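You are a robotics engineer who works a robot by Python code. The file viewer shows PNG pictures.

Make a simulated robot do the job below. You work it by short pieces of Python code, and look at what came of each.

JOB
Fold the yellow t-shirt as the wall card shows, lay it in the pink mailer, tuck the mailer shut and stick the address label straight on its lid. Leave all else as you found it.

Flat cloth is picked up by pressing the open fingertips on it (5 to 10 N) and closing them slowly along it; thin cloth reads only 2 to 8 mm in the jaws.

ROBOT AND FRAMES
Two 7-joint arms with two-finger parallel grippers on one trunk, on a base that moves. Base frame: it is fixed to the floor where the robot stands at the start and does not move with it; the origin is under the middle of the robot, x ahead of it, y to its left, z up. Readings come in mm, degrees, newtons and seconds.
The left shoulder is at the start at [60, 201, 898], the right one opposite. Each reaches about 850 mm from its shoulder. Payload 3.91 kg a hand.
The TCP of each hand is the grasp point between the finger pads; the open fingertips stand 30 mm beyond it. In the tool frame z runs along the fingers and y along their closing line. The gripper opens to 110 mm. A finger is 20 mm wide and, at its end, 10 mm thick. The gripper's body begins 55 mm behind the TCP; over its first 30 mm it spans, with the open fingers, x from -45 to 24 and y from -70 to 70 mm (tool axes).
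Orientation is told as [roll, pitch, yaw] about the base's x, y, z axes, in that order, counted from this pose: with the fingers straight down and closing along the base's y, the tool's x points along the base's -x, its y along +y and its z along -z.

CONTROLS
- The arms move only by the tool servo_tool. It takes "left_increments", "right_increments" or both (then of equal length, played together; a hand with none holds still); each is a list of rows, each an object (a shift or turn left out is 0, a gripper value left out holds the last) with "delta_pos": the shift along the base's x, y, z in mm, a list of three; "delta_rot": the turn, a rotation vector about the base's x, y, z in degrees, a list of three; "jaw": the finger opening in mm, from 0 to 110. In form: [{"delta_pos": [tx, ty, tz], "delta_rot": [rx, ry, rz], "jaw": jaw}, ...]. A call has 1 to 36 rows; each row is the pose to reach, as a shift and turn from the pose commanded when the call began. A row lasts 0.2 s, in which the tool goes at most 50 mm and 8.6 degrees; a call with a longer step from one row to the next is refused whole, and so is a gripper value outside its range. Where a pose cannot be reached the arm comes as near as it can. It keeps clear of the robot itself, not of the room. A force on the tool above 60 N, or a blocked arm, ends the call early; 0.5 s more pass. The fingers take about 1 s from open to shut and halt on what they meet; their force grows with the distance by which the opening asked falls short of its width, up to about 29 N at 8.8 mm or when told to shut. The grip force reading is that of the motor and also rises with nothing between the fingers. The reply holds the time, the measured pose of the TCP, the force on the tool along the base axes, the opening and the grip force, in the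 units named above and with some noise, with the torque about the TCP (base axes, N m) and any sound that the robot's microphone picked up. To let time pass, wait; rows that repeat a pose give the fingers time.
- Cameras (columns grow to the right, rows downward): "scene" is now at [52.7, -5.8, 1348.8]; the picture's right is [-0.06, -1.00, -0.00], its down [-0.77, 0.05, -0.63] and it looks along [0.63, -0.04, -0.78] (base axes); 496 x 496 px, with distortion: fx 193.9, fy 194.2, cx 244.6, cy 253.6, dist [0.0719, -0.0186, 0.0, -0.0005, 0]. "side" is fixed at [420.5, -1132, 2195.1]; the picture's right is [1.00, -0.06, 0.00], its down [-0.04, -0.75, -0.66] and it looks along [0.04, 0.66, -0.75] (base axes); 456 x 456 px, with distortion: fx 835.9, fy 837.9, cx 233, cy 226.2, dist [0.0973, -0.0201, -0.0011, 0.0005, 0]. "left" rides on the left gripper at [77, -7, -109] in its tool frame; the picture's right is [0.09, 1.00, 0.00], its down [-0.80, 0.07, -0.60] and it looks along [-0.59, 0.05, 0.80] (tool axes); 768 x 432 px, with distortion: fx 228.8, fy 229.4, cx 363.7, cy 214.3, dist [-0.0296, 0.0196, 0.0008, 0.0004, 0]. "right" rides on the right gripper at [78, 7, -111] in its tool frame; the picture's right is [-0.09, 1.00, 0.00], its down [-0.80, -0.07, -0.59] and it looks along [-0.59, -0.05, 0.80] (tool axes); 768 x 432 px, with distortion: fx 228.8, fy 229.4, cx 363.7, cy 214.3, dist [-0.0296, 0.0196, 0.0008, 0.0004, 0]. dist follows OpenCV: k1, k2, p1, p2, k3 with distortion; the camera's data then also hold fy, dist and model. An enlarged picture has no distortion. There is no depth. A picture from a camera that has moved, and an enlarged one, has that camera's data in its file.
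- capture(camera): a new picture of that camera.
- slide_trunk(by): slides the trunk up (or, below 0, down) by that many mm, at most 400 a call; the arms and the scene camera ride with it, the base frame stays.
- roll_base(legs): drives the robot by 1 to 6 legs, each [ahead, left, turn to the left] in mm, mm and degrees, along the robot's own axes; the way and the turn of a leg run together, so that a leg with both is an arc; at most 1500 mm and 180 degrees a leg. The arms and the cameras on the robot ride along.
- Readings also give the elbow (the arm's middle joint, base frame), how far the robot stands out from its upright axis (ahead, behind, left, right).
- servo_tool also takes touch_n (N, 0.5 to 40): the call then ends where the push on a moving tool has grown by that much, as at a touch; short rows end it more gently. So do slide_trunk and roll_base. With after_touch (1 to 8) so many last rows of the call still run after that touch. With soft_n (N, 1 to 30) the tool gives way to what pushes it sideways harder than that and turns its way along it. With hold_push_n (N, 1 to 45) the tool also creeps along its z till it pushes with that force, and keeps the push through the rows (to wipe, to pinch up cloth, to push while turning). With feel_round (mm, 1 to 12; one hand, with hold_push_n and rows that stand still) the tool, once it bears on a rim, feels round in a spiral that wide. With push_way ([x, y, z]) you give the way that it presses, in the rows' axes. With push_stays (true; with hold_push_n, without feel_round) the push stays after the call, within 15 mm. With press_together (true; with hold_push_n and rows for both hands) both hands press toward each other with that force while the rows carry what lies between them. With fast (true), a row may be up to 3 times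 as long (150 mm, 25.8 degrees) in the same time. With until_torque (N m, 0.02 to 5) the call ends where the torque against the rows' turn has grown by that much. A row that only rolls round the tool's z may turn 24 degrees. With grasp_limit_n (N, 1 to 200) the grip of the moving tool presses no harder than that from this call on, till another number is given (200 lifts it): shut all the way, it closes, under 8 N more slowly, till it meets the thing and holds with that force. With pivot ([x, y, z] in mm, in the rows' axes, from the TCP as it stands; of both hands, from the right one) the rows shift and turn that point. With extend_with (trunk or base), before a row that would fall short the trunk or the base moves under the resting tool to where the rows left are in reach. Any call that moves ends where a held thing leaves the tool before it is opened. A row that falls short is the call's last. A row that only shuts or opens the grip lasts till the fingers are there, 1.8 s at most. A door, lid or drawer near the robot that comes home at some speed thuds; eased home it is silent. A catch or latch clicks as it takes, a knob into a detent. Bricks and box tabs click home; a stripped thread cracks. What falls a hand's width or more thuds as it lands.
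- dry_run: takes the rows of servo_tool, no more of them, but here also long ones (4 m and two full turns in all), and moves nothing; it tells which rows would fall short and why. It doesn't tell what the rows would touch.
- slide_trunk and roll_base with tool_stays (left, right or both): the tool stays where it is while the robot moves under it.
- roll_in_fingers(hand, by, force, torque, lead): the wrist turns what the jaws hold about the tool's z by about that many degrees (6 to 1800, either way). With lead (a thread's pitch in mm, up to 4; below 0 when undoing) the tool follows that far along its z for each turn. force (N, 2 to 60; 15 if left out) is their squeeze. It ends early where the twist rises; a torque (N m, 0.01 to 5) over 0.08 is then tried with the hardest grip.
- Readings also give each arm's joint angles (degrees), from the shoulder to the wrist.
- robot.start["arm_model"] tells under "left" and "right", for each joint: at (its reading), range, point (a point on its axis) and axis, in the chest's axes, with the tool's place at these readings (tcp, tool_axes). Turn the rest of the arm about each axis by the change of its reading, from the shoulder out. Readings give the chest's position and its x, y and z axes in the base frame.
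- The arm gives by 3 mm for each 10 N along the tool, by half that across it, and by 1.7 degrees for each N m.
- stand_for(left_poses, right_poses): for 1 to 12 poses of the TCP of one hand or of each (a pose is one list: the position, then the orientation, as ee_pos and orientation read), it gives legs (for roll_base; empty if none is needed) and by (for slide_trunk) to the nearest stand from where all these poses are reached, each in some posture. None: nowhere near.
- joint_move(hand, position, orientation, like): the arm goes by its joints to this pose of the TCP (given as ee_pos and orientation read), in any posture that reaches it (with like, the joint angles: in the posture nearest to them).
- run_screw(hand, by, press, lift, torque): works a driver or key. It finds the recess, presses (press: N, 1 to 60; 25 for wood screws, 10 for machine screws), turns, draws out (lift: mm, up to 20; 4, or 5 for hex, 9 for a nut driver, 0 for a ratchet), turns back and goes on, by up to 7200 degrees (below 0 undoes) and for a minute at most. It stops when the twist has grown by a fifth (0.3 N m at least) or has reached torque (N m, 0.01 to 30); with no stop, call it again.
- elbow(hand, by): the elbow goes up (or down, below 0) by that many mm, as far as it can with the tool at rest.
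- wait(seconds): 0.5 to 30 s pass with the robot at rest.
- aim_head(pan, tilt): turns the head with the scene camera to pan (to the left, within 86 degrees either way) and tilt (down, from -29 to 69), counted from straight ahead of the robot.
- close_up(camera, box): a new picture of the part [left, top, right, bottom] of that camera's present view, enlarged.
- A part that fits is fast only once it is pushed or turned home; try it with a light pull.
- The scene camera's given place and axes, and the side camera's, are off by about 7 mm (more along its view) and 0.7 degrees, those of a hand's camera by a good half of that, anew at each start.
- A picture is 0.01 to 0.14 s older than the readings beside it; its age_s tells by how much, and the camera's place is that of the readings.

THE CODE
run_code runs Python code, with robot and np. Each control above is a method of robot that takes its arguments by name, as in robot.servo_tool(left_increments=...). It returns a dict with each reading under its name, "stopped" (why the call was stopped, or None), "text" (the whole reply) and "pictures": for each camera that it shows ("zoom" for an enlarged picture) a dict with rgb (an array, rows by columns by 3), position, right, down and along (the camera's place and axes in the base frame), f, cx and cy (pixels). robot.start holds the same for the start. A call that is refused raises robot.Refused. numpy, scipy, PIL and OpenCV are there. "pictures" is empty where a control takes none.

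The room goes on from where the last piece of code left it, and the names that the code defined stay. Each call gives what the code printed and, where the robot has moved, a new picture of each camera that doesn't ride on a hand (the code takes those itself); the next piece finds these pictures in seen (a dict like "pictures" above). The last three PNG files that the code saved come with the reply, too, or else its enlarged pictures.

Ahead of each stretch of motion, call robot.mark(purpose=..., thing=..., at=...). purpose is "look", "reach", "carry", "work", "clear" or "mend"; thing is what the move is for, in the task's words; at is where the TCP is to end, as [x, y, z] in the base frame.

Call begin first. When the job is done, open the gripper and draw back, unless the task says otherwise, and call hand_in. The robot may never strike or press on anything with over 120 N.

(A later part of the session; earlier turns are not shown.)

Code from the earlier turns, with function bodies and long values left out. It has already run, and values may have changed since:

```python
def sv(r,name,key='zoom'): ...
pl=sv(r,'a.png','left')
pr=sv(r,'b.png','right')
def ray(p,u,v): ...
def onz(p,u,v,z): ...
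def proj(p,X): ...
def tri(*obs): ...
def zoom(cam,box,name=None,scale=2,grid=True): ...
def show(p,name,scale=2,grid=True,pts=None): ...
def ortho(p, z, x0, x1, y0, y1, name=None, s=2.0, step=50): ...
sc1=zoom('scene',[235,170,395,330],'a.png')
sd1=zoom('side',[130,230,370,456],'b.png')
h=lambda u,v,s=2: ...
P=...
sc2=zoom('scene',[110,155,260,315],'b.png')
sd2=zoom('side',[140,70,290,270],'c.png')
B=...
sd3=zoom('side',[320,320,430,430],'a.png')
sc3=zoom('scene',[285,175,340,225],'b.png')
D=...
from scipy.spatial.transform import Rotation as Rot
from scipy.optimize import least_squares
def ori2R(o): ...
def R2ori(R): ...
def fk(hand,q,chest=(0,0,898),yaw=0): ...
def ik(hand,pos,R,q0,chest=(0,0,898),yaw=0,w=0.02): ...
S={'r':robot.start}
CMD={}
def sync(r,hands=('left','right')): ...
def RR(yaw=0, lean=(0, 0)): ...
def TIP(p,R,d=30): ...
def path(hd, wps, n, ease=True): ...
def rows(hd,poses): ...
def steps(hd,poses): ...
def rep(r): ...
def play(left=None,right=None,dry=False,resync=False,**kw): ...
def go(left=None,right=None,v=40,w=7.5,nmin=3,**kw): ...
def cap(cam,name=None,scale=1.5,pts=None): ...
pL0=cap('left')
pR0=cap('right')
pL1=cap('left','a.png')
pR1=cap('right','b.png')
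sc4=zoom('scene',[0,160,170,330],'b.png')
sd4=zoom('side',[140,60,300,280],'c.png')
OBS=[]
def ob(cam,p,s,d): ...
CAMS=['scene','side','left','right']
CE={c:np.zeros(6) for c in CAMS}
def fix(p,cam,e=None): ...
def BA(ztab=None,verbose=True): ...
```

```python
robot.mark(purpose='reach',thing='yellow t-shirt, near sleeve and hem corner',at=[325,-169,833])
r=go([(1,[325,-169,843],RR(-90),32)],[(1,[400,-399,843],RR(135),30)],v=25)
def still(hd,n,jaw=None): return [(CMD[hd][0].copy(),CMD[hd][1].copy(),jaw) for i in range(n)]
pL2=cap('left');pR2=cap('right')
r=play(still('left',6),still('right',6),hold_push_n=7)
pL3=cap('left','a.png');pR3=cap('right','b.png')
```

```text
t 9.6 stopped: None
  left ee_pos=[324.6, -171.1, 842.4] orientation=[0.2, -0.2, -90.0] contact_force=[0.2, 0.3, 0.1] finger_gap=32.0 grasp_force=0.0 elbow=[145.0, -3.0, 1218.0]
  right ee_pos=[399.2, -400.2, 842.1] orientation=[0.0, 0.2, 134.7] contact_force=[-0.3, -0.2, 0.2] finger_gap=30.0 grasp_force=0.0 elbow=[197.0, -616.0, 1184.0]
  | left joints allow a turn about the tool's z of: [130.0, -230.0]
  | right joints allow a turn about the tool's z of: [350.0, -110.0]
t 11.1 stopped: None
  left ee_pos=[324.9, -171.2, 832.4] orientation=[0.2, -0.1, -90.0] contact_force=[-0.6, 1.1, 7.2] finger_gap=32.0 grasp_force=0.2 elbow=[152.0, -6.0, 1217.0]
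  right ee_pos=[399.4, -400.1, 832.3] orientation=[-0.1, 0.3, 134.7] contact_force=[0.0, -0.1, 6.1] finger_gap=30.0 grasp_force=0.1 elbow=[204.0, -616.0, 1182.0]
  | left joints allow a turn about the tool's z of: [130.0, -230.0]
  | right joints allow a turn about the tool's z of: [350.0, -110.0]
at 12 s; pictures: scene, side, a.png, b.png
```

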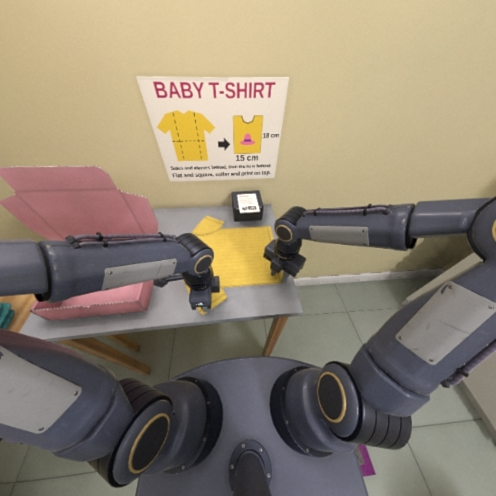

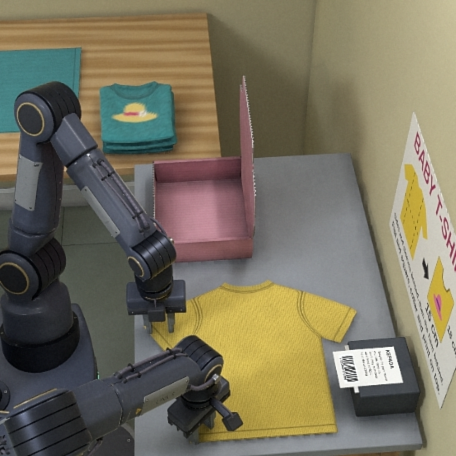

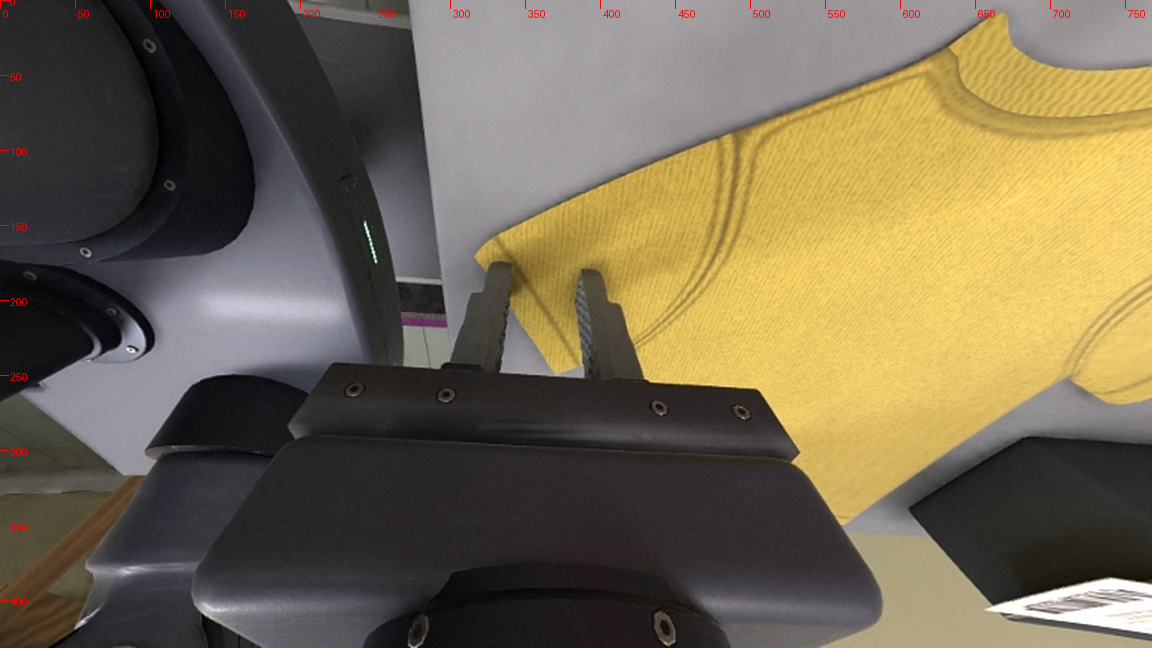

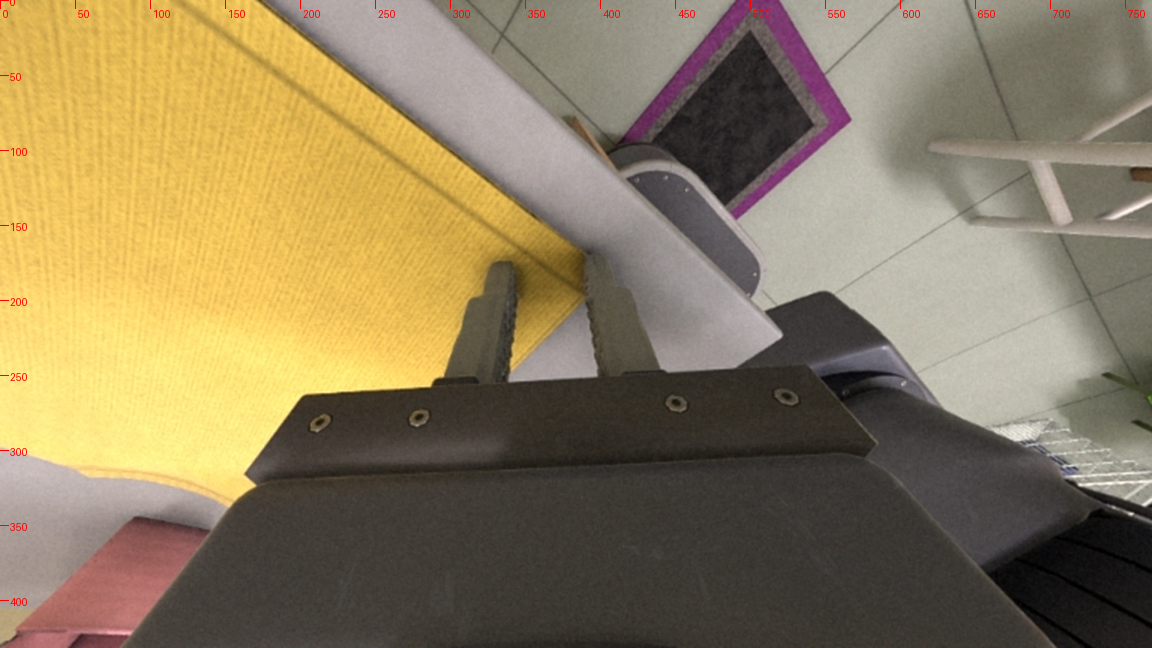

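```python
def pinch_rows(hd,w,inward,n=8,end=3,frac=1.0):
    p,R=CMD[hd];d=np.array([inward[0],inward[1],0.]);d/=np.linalg.norm(d);out=[]
    for i in range(1,n+end+1):
        j=max(0,w*(1-i/n)); s=np.clip((i-1)/n,0,1)*w/2
        out.append((p+d*min(s,(w-4)/2)*frac,R,j))
    return out
robot.mark(purpose='work',thing='pinch the yellow t-shirt at near sleeve and hem corner',at=[339,-171,832])
r=play(pinch_rows('left',32,(1,0)),pinch_rows('right',30,(1,1)),hold_push_n=7)
pL4=cap('left');pR4=cap('right')
zoom('left',[250,90,500,280],'a.png');zoom('right',[240,70,490,270],'b.png')
```

```text
t 14.3 stopped: None
  left ee_pos=[337.7, -171.1, 832.4] orientation=[0.1, -0.1, -90.0] contact_force=[-1.7, -0.1, 6.6] finger_gap=4.3 grasp_force=7.9 elbow=[160.0, -9.0, 1216.0]
  right ee_pos=[408.4, -390.9, 832.2] orientation=[0.0, 0.5, 134.9] contact_force=[0.0, -1.4, 6.9] finger_gap=3.1 grasp_force=21.2 elbow=[215.0, -612.0, 1178.0]
  | left joints allow a turn about the tool's z of: [130.0, -230.0]
  | right joints allow a turn about the tool's z of: [350.0, -110.0]
at 14 s; pictures: scene, side, a.png, b.png
```

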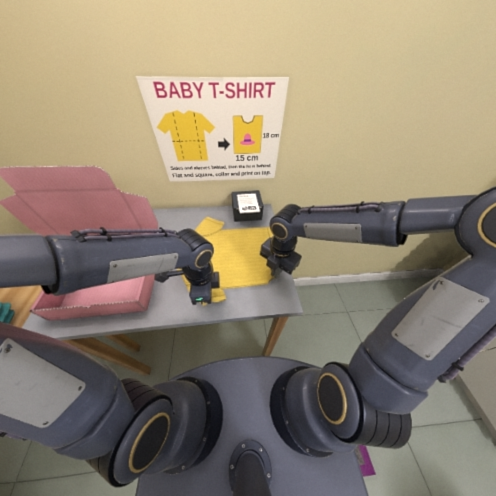

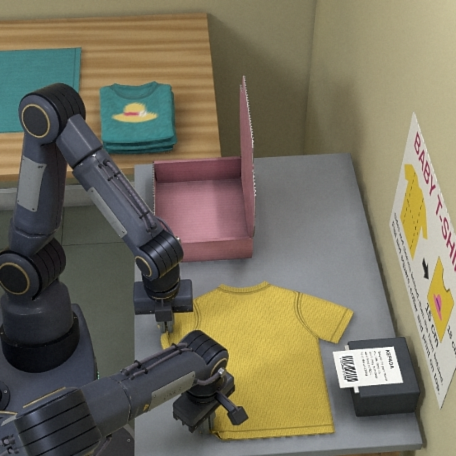

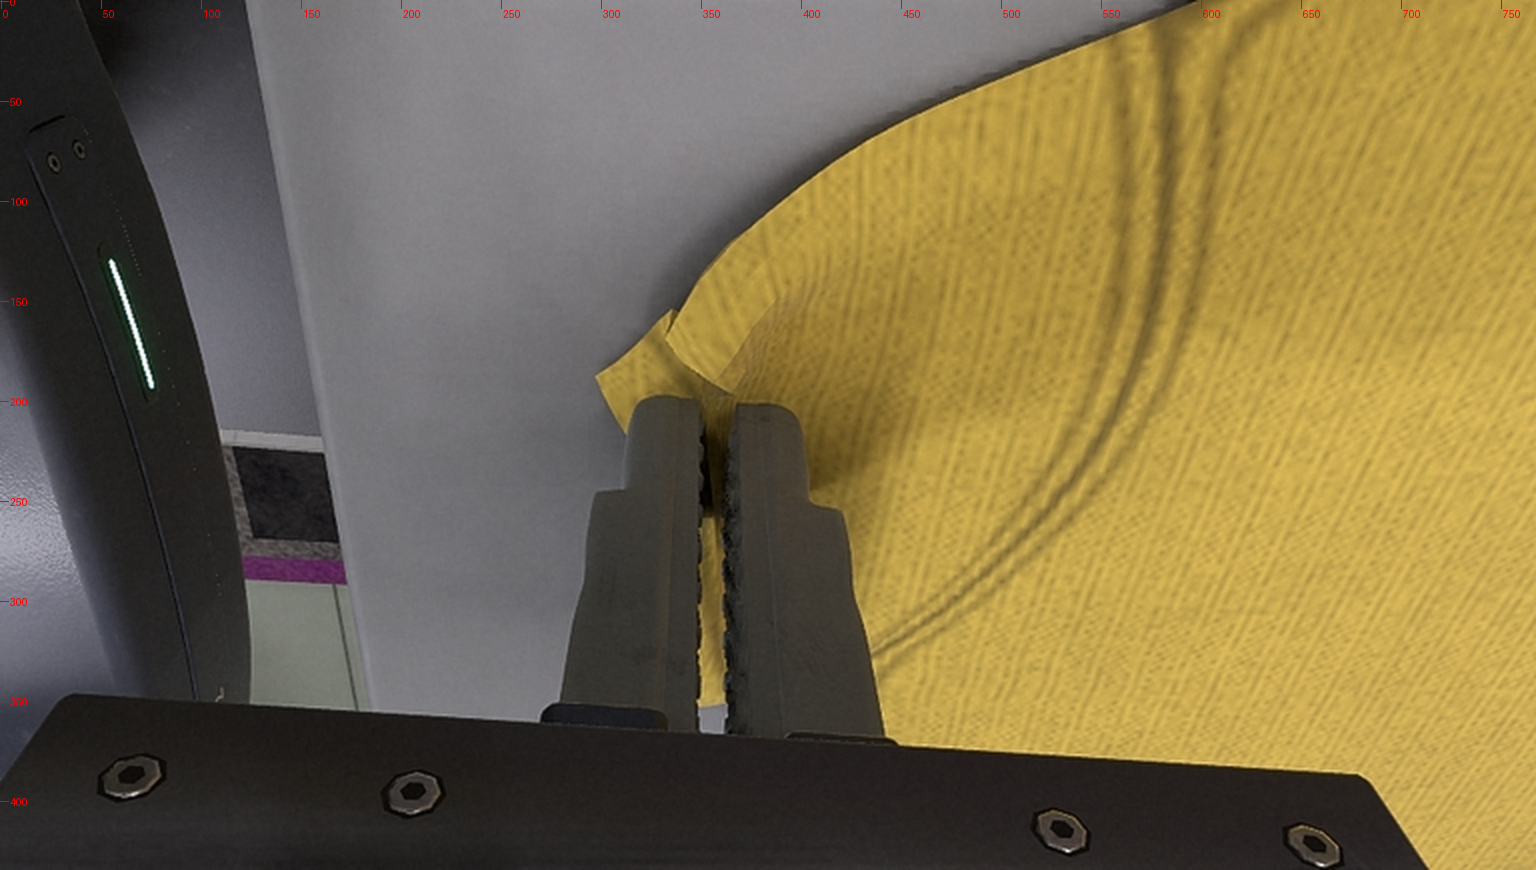

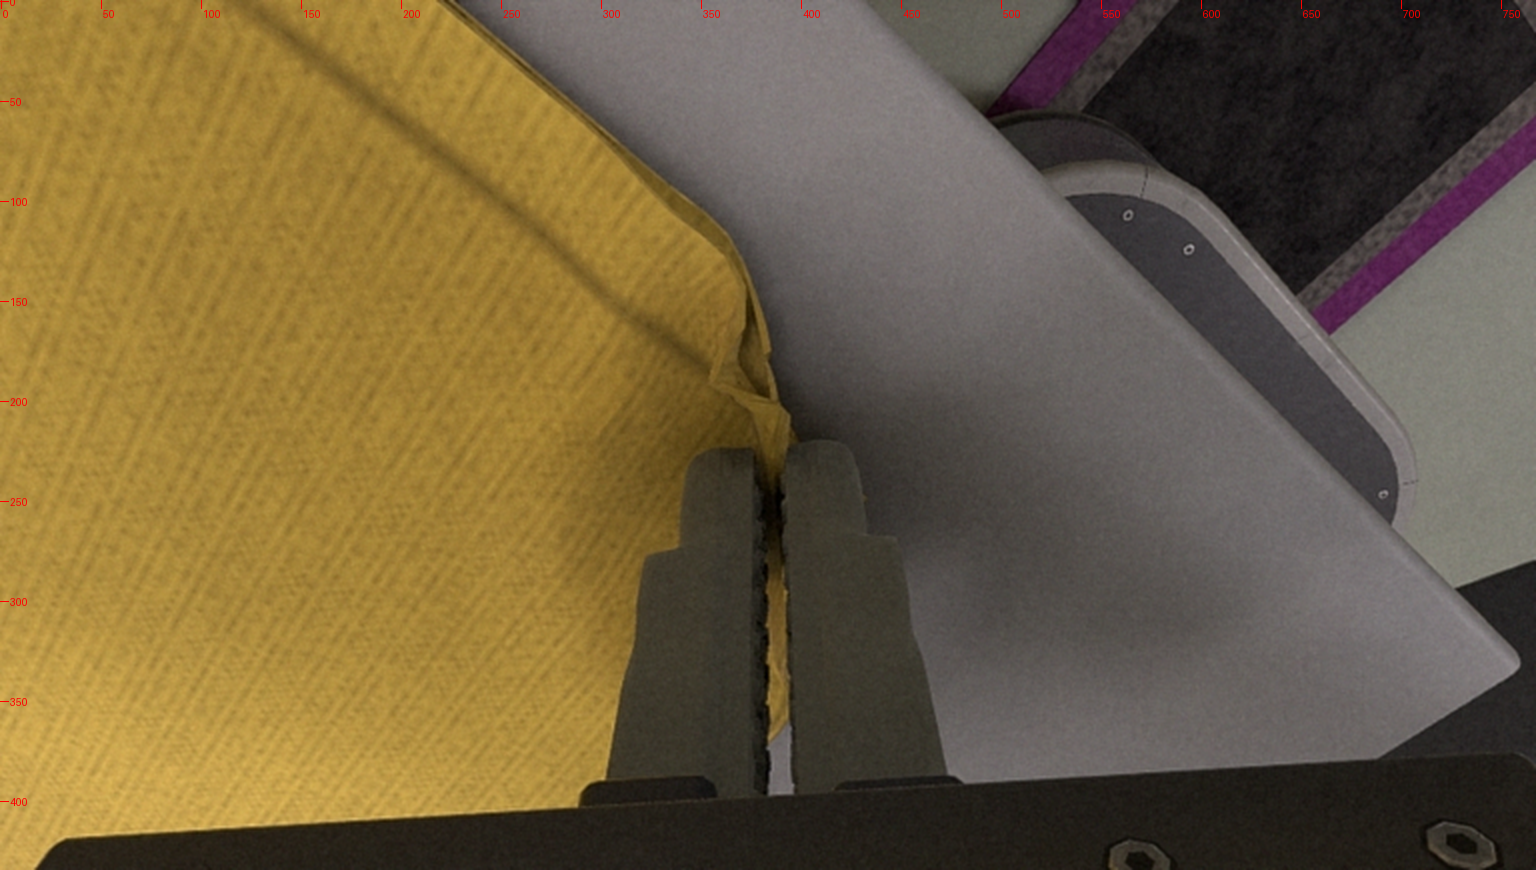

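```python
ob('left',pL3,1.5,{'slvN_top':(474,256),'slvN_bot':(556,374),'colN':(1004,12),'pitF':(1068,380)})
ob('right',pR3,1.5,{'BR_bot':(135,517)})
X=BA(ztab=803.5,verbose=True)
def top(name='a.png',z=804,box=(270,760,-470,20),s=2):
    p=fix(zoom('side',[130,230,370,456]),'side');ortho(p,z,*box,name,s=s);return p
sd5=top()
```

```text
{'scene': array([-3.18,  0.53,  2.14, -0.33, -0.07,  0.72]), 'side': array([ 0.02,  0.24,  0.09,  0.13, -0.17,  0.16]), 'left': array([  0.14,  -1.81, -10.77,  -0.14,   0.5 ,  -0.16]), 'right': array([-0.15, -1.8 ,  5.33, -0.33,  0.03, -0.21])} z 803.6022589360944
BL_top [513.7 249.5 865. ]
BR_bot [520.2   3.  801. ]
BR_top [518.8   3.  866.6]
FL_top [310.5 245.1 865.1]
FR_bot [317.5  -2.  801.7]
FR_top [318.4  -1.5 864.2]
colF [549.7 -60.8 802.7]
colN [458.3 -63.  803.3]
flapL_tip [ 514.2  291.7 1037.5]
flapR_tip [ 522.   -39.3 1036.5]
flapR_top [ 521.3   12.5 1055.3]
hemF [ 644.1 -415.2  803.5]
hemN [ 379.3 -419.2  804.6]
in_BL [511.1 241.1 804.3]
l_fl [ 761.5 -285.9  873.9]
l_fr [ 765.6 -359.9  874.5]
l_nl [ 649.6 -290.3  872.2]
l_nr [ 652.2 -365.7  873. ]
lidL [ 513.8  238.1 1063.4]
lidR [ 521.3   13.6 1062.4]
pitF [ 643.1 -211.   802.4]
pitN [ 371.6 -215.1  804.2]
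slvF_bot [ 682.  -224.7  804. ]
slvF_top [ 723.2 -152.6  803.7]
slvN_bot [ 337.7 -231.8  804.7]
slvN_top [ 291.1 -160.7  803.4]
rms 0.8647218870512093 [('left', 'l_fr', array([-5.6,  0.8])), ('left', 'colN', array([1. , 5.3])), ('right', 'slvN_top', array([-3.8, -1.2])), ('right', 'colN', array([2.9, 1.2]))]
at 14 s; pictures: a.png
```

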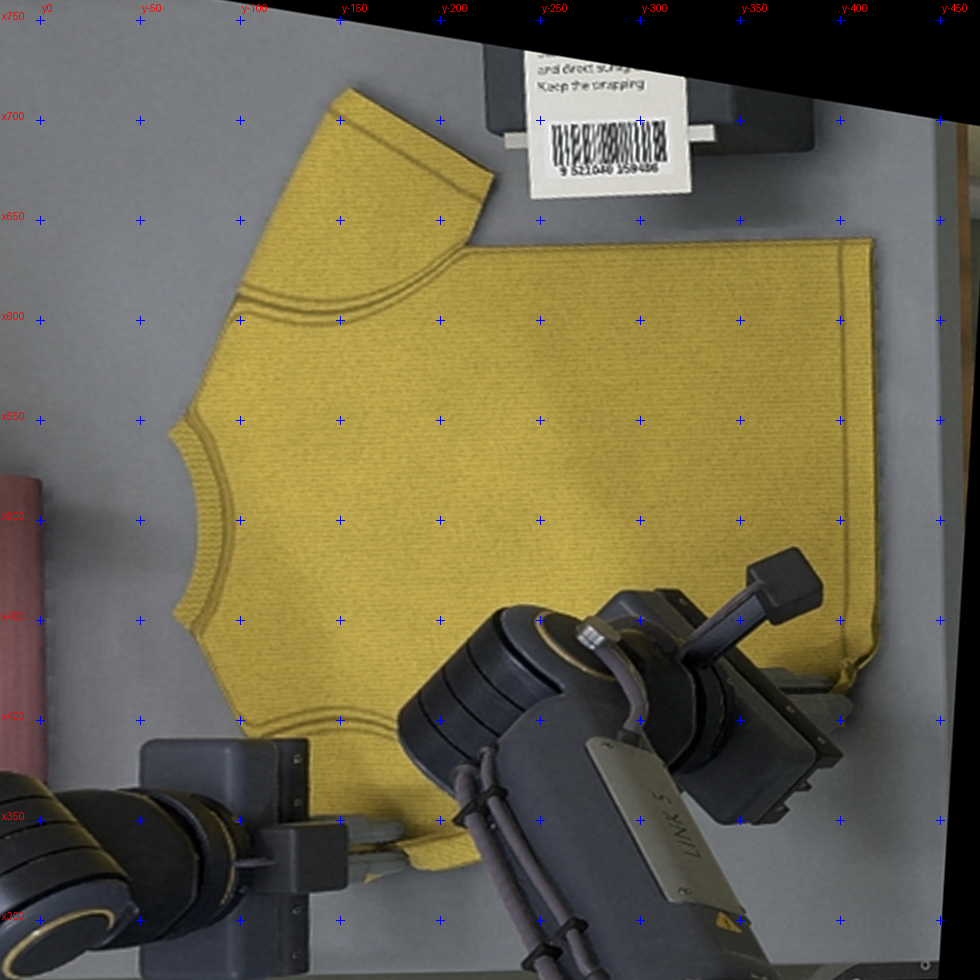

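```python
def W(t,tip,R,j=None): return (t,TIP(tip,R),R,j)
Lw=[W(.12,[341,-171,822],RR(-90,(2,0))),W(.3,[372,-170,858],RR(-90,(10,0))),W(.52,[426,-169,880],RR(-90,(20,0))),W(.78,[482,-167,856],RR(-90,(32,0))),W(1,[508,-166,820],RR(-90,(40,0)))]
Rw=[W(.12,[409.5,-391,812],RR(130,(1,-1))),W(.3,[417,-391,824],RR(112,(6,-3))),W(.52,[432,-391,832],RR(90,(14,-7))),W(.78,[445,-391,827],RR(63,(22,-16))),W(1,[451,-391,818],RR(45,(25,-22)))]
go(Lw,Rw,v=22,w=7,dry=True)
robot.mark(purpose='work',thing='fold the near side and sleeve of the yellow t-shirt behind',at=list(Lw[-1][1]))
r=go(Lw,Rw,v=22,w=7)
pL5=cap('left','a.png');pR5=cap('right','b.png');zoom('scene',[150,170,330,330],'c.png')
```

```text
rows 20
left max step 18.3 mm 2.8 deg
right max step 6.1 mm 6.8 deg
every row is in reach
t 18.9 stopped: None
  left ee_pos=[528.3, -166.4, 840.6] orientation=[-39.7, 0.2, -90.2] contact_force=[0.1, 0.0, 0.2] finger_gap=3.9 grasp_force=6.8 elbow=[360.0, -127.0, 1072.0]
  right ee_pos=[463.5, -402.7, 841.1] orientation=[33.2, 1.7, 45.5] contact_force=[0.7, 0.2, 0.9] finger_gap=3.1 grasp_force=20.0 elbow=[281.0, -608.0, 1134.0]
  | left joints allow a turn about the tool's z of: [90.0, -250.0]
  | right joints allow a turn about the tool's z of: [250.0, -190.0]
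at 19 s; pictures: scene, side, a.png, b.png, c.png
```

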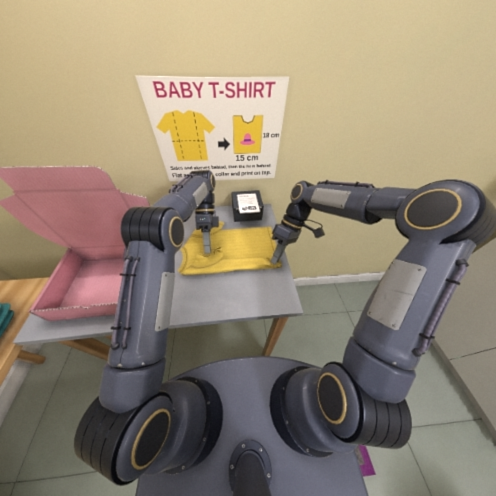

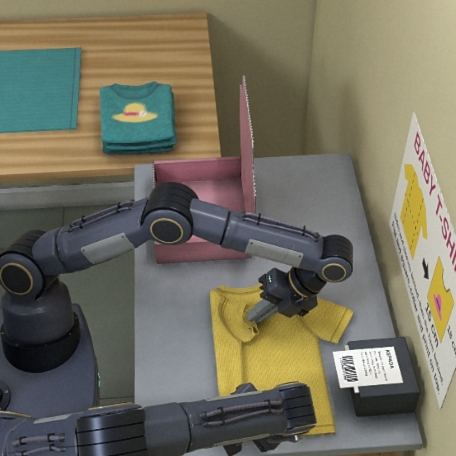

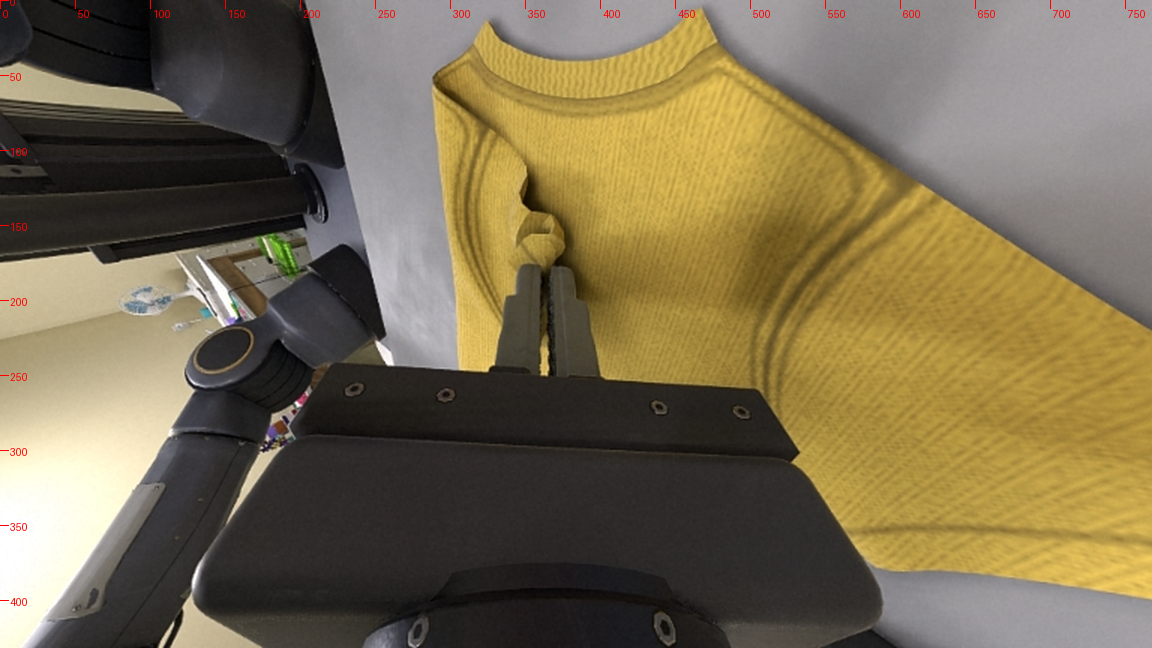

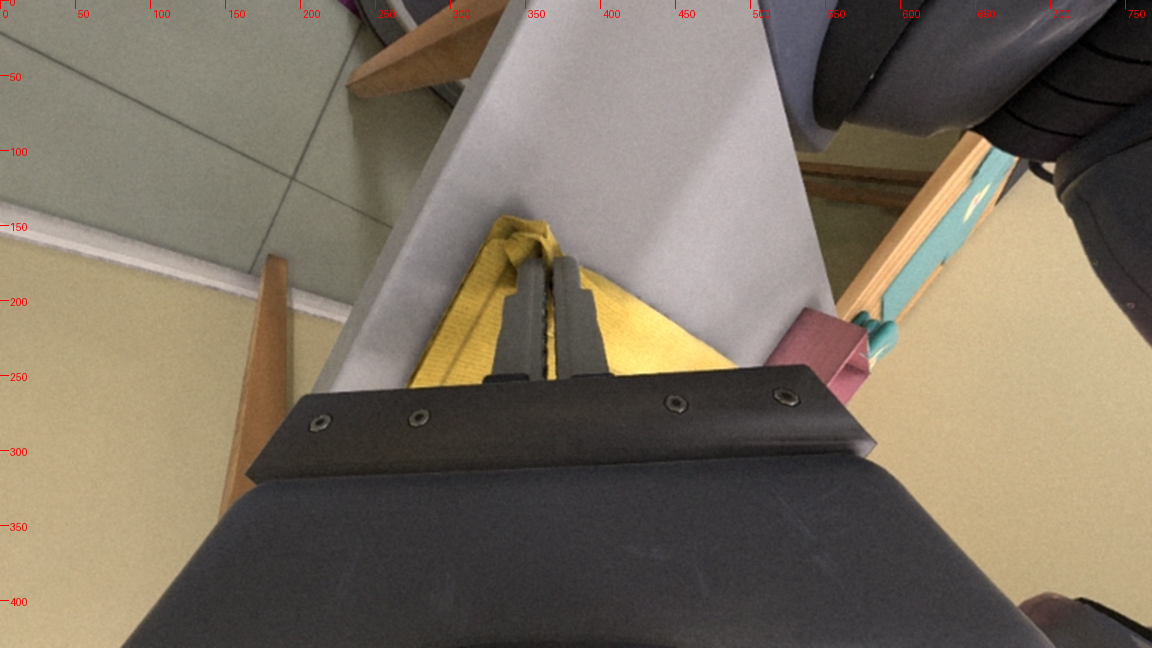

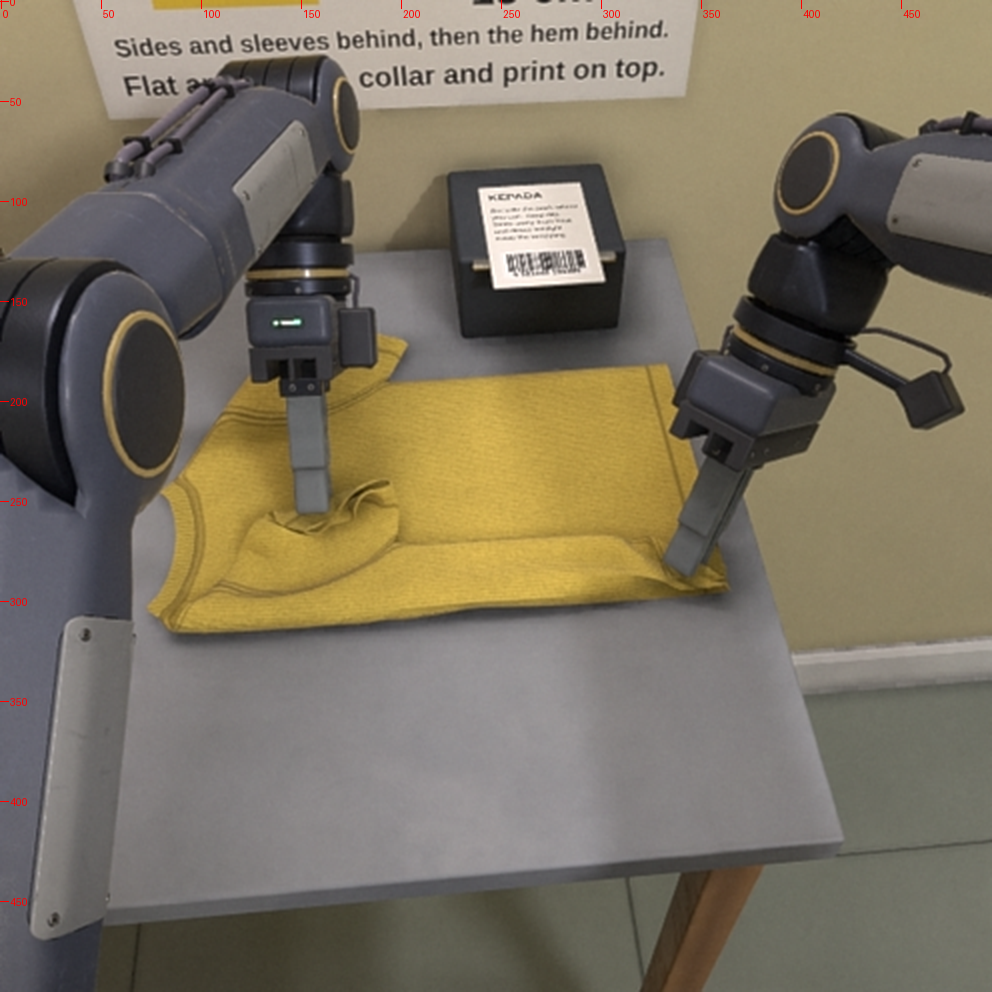

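```python
def tops(name='b.png',z=804,box=(270,760,-470,20),s=2,bx=[150,170,330,330]):
    p=fix(zoom('scene',bx),'scene');ortho(p,z,*box,name,s=s);return p
sd6=top('a.png',z=806);sc6=tops('b.png',z=806); zoom('right',[270,90,450,230],'c.png',1.5)
```

```text
at 19 s; pictures: a.png, b.png, c.png
```

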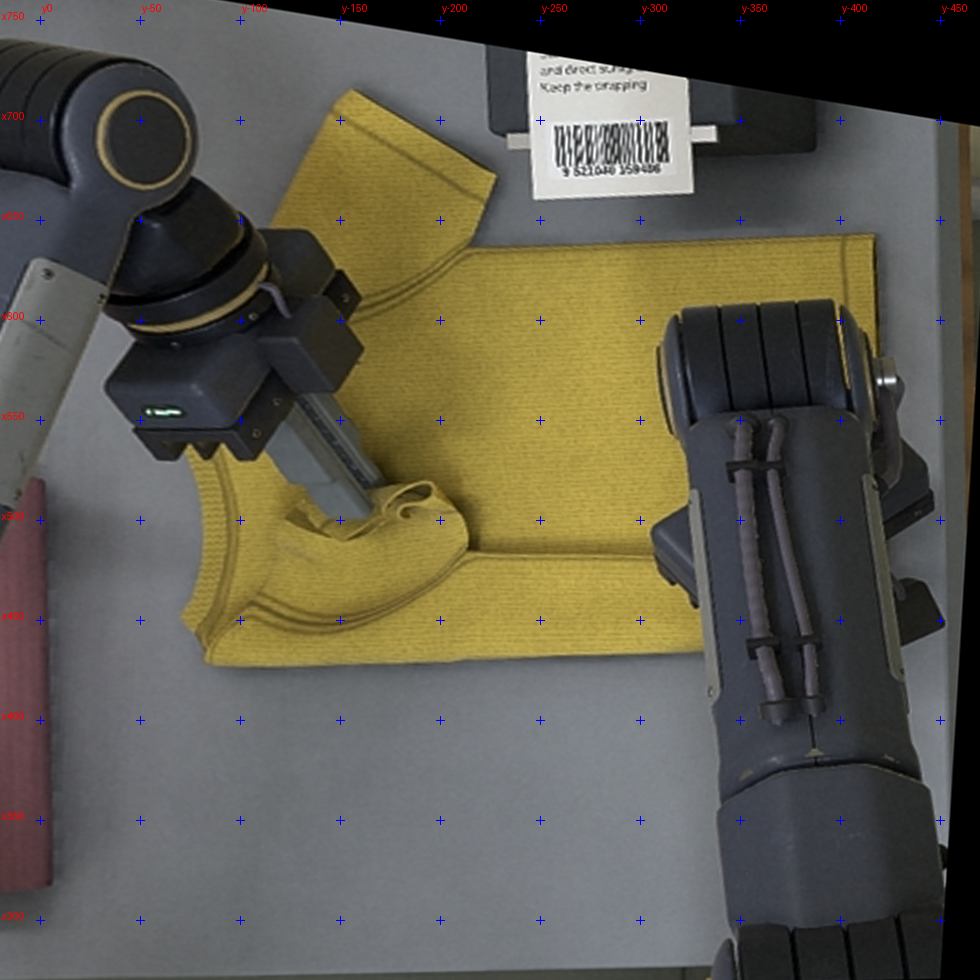

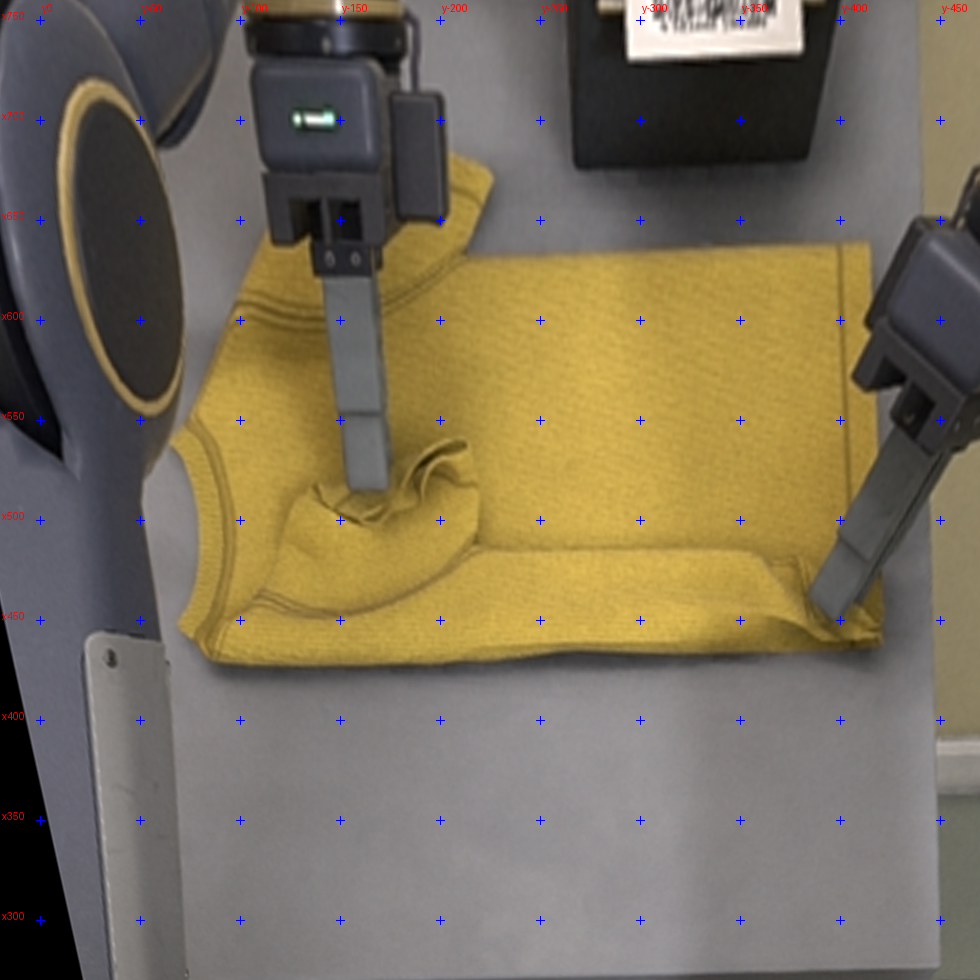

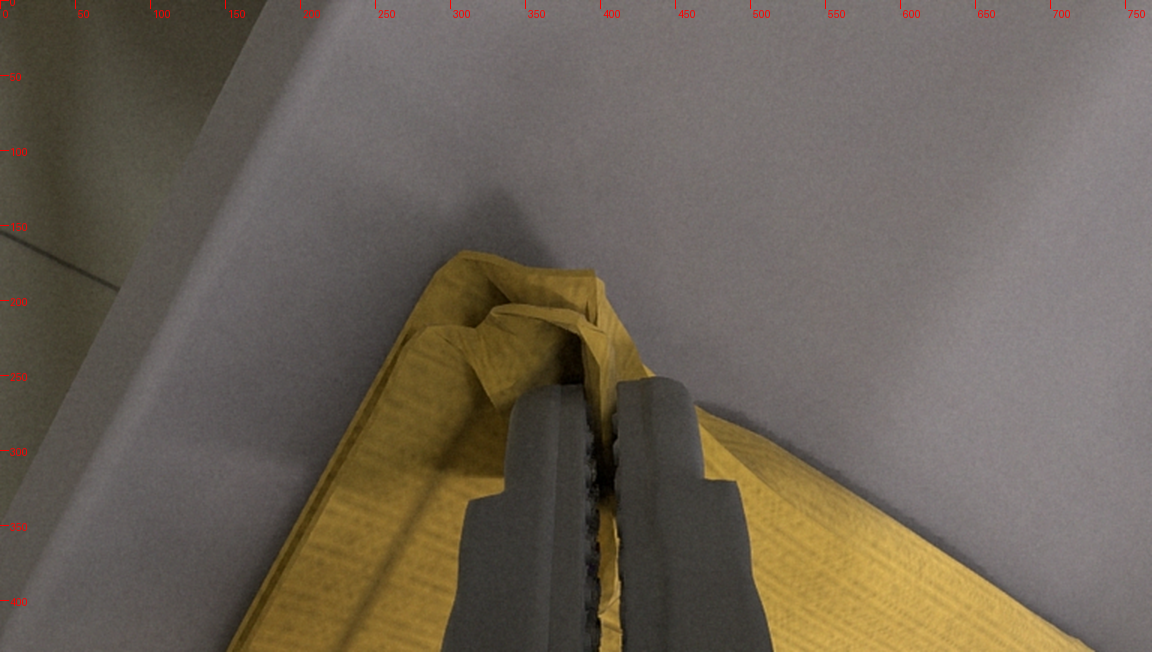

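```python
robot.mark(purpose='clear',thing='near sleeve and hem corner of the yellow t-shirt',at=[575,-165,850])
def tipnow(hd): return CMD[hd][0]+30*CMD[hd][1][:,2]
Lw=[W(.25,[509,-166,821],RR(-90,(38,0)),17),W(.4,[512,-166,820],RR(-90,(34,0)),17),W(.85,[555,-163,815],RR(-90,(12,0)),17),W(1,[572,-163,822],RR(-90,(7,0)),17)]
Rw=[W(.25,[451,-391,819],RR(45,(24,-21)),17),W(.4,[453,-393,819],RR(45,(21,-19)),17),W(.85,[482,-414,815],RR(45,(8,-7)),17),W(1,[494,-417,824],RR(45,(5,-4)),17)]
r=go(Lw,Rw,nmin=14)
robot.mark(purpose='reach',thing='yellow t-shirt, far sleeve and hem corner',at=[672,-164,875])
r=go([(.5,[625,-163,878],RR(-90,(2,0)),24),(1,[672,-164,875],RR(-90),30)],[(.5,[555,-408,880],RR(45),24),(1,[612,-398,878],RR(45),28)],v=25)
sd6=top('a.png',z=806);sc6=tops('b.png',z=806);pL6=cap('left');pR6=cap('right','c.png')
```

```text
t 22.8 stopped: None
  left ee_pos=[576.1, -162.7, 849.2] orientation=[-7.0, 0.2, -90.1] contact_force=[-0.1, 0.7, -0.2] finger_gap=16.8 grasp_force=0.1 elbow=[307.0, -116.0, 1139.0]
  right ee_pos=[496.2, -419.5, 851.0] orientation=[6.0, 0.4, 45.0] contact_force=[0.4, 0.0, 0.4] finger_gap=17.2 grasp_force=0.0 elbow=[250.0, -582.0, 1170.0]
  | left joints allow a turn about the tool's z of: [110.0, -280.0]
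  | right joints allow a turn about the tool's z of: [250.0, -170.0]
t 24.4 stopped: None
  left ee_pos=[672.0, -164.0, 872.1] orientation=[0.1, -0.1, -90.1] contact_force=[0.0, 0.3, -0.1] finger_gap=29.6 grasp_force=0.1 elbow=[362.0, -130.0, 1067.0]
  right ee_pos=[611.8, -398.5, 875.3] orientation=[0.1, -0.4, 45.0] contact_force=[0.2, -0.3, 0.2] finger_gap=26.9 grasp_force=0.0 elbow=[320.0, -535.0, 1123.0]
  | left joints allow a turn about the tool's z of: [90.0, -260.0]
  | right joints allow a turn about the tool's z of: [210.0, -160.0]
at 24 s; pictures: scene, side, a.png, b.png, c.png
```

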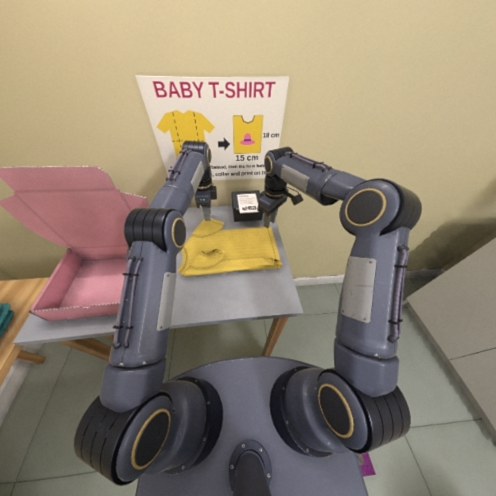

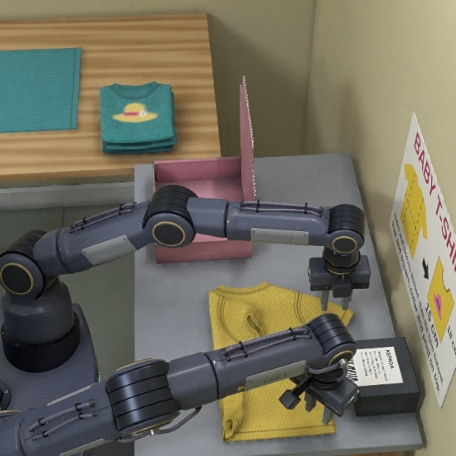

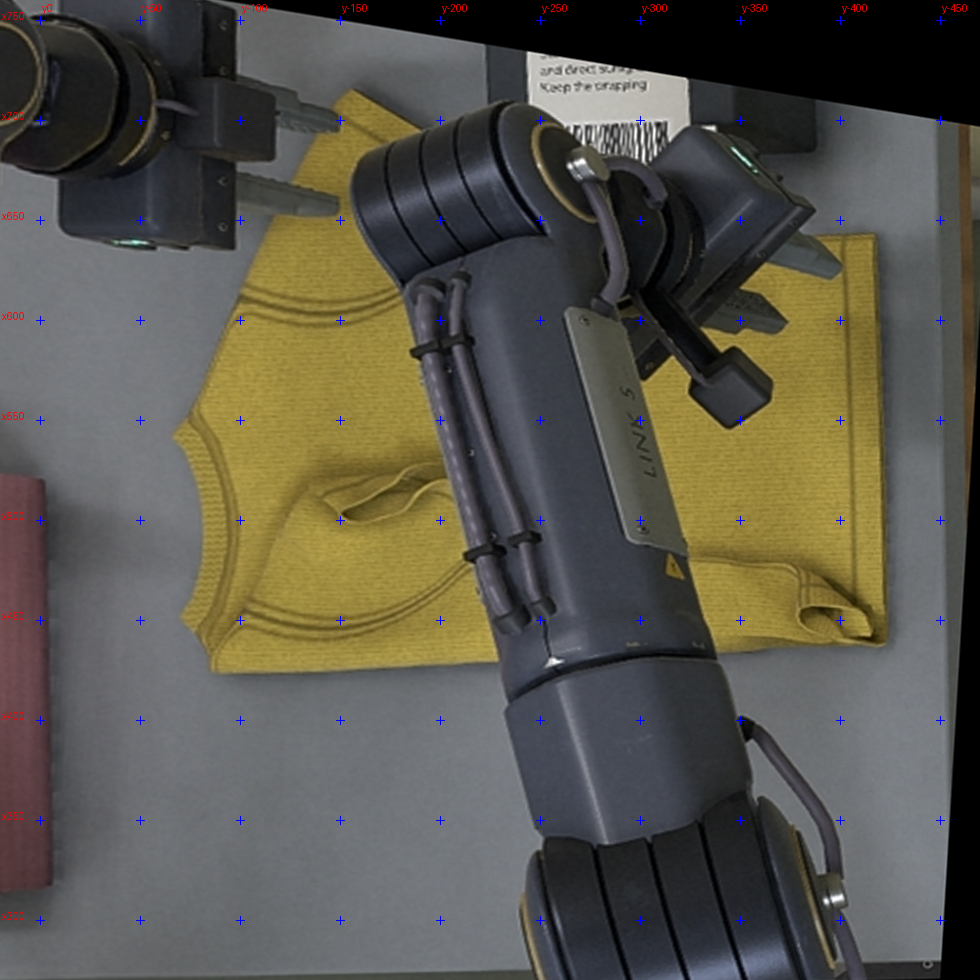

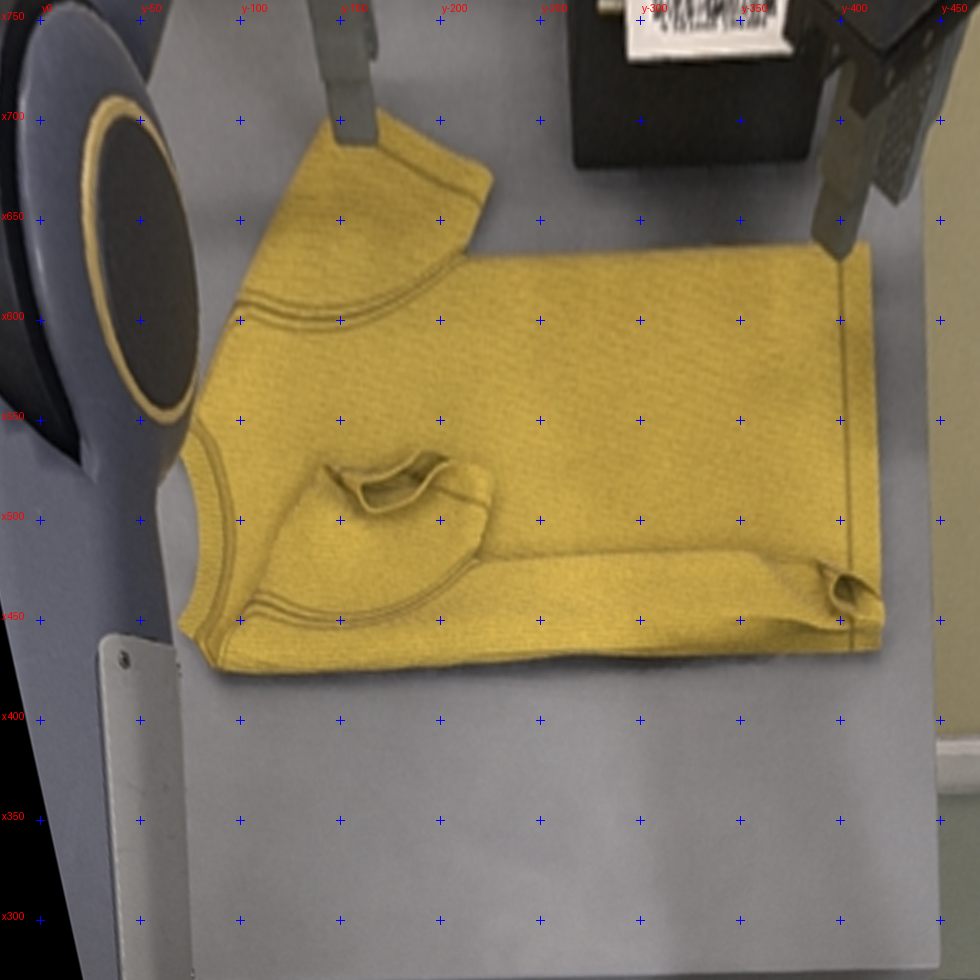

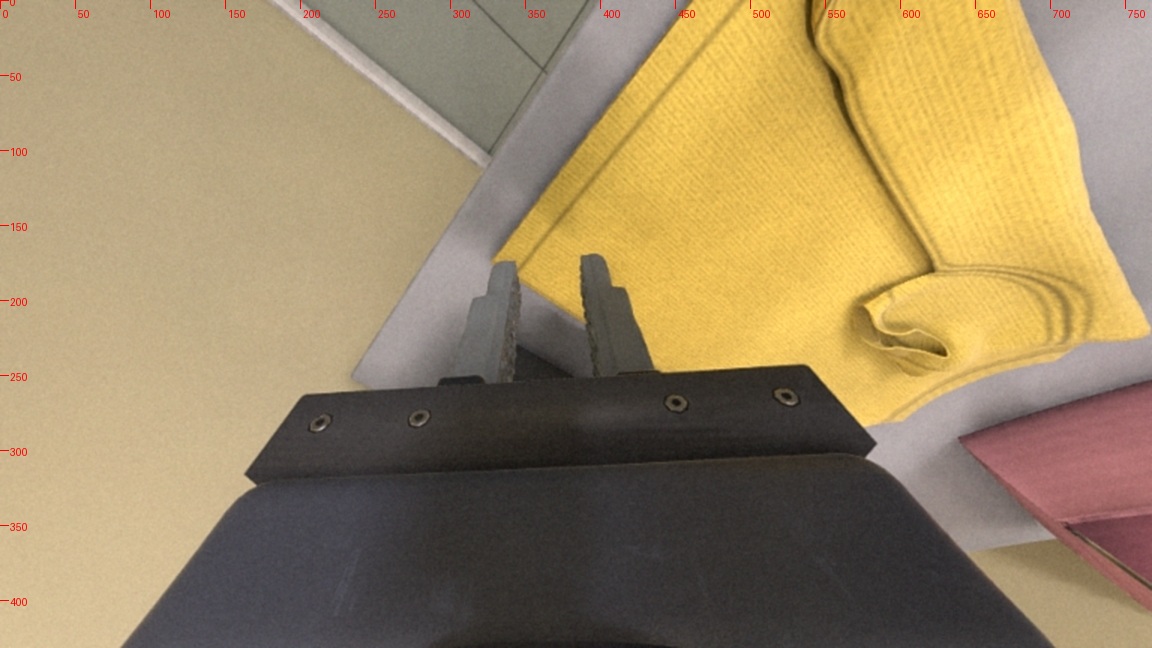

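```python
za=zoom('scene',[185,235,240,280],'a.png');zb=zoom('scene',[245,240,295,280],'b.png');show(pL6,'c.png',1.5)
```

```text
at 24 s; pictures: a.png, b.png, c.png
```

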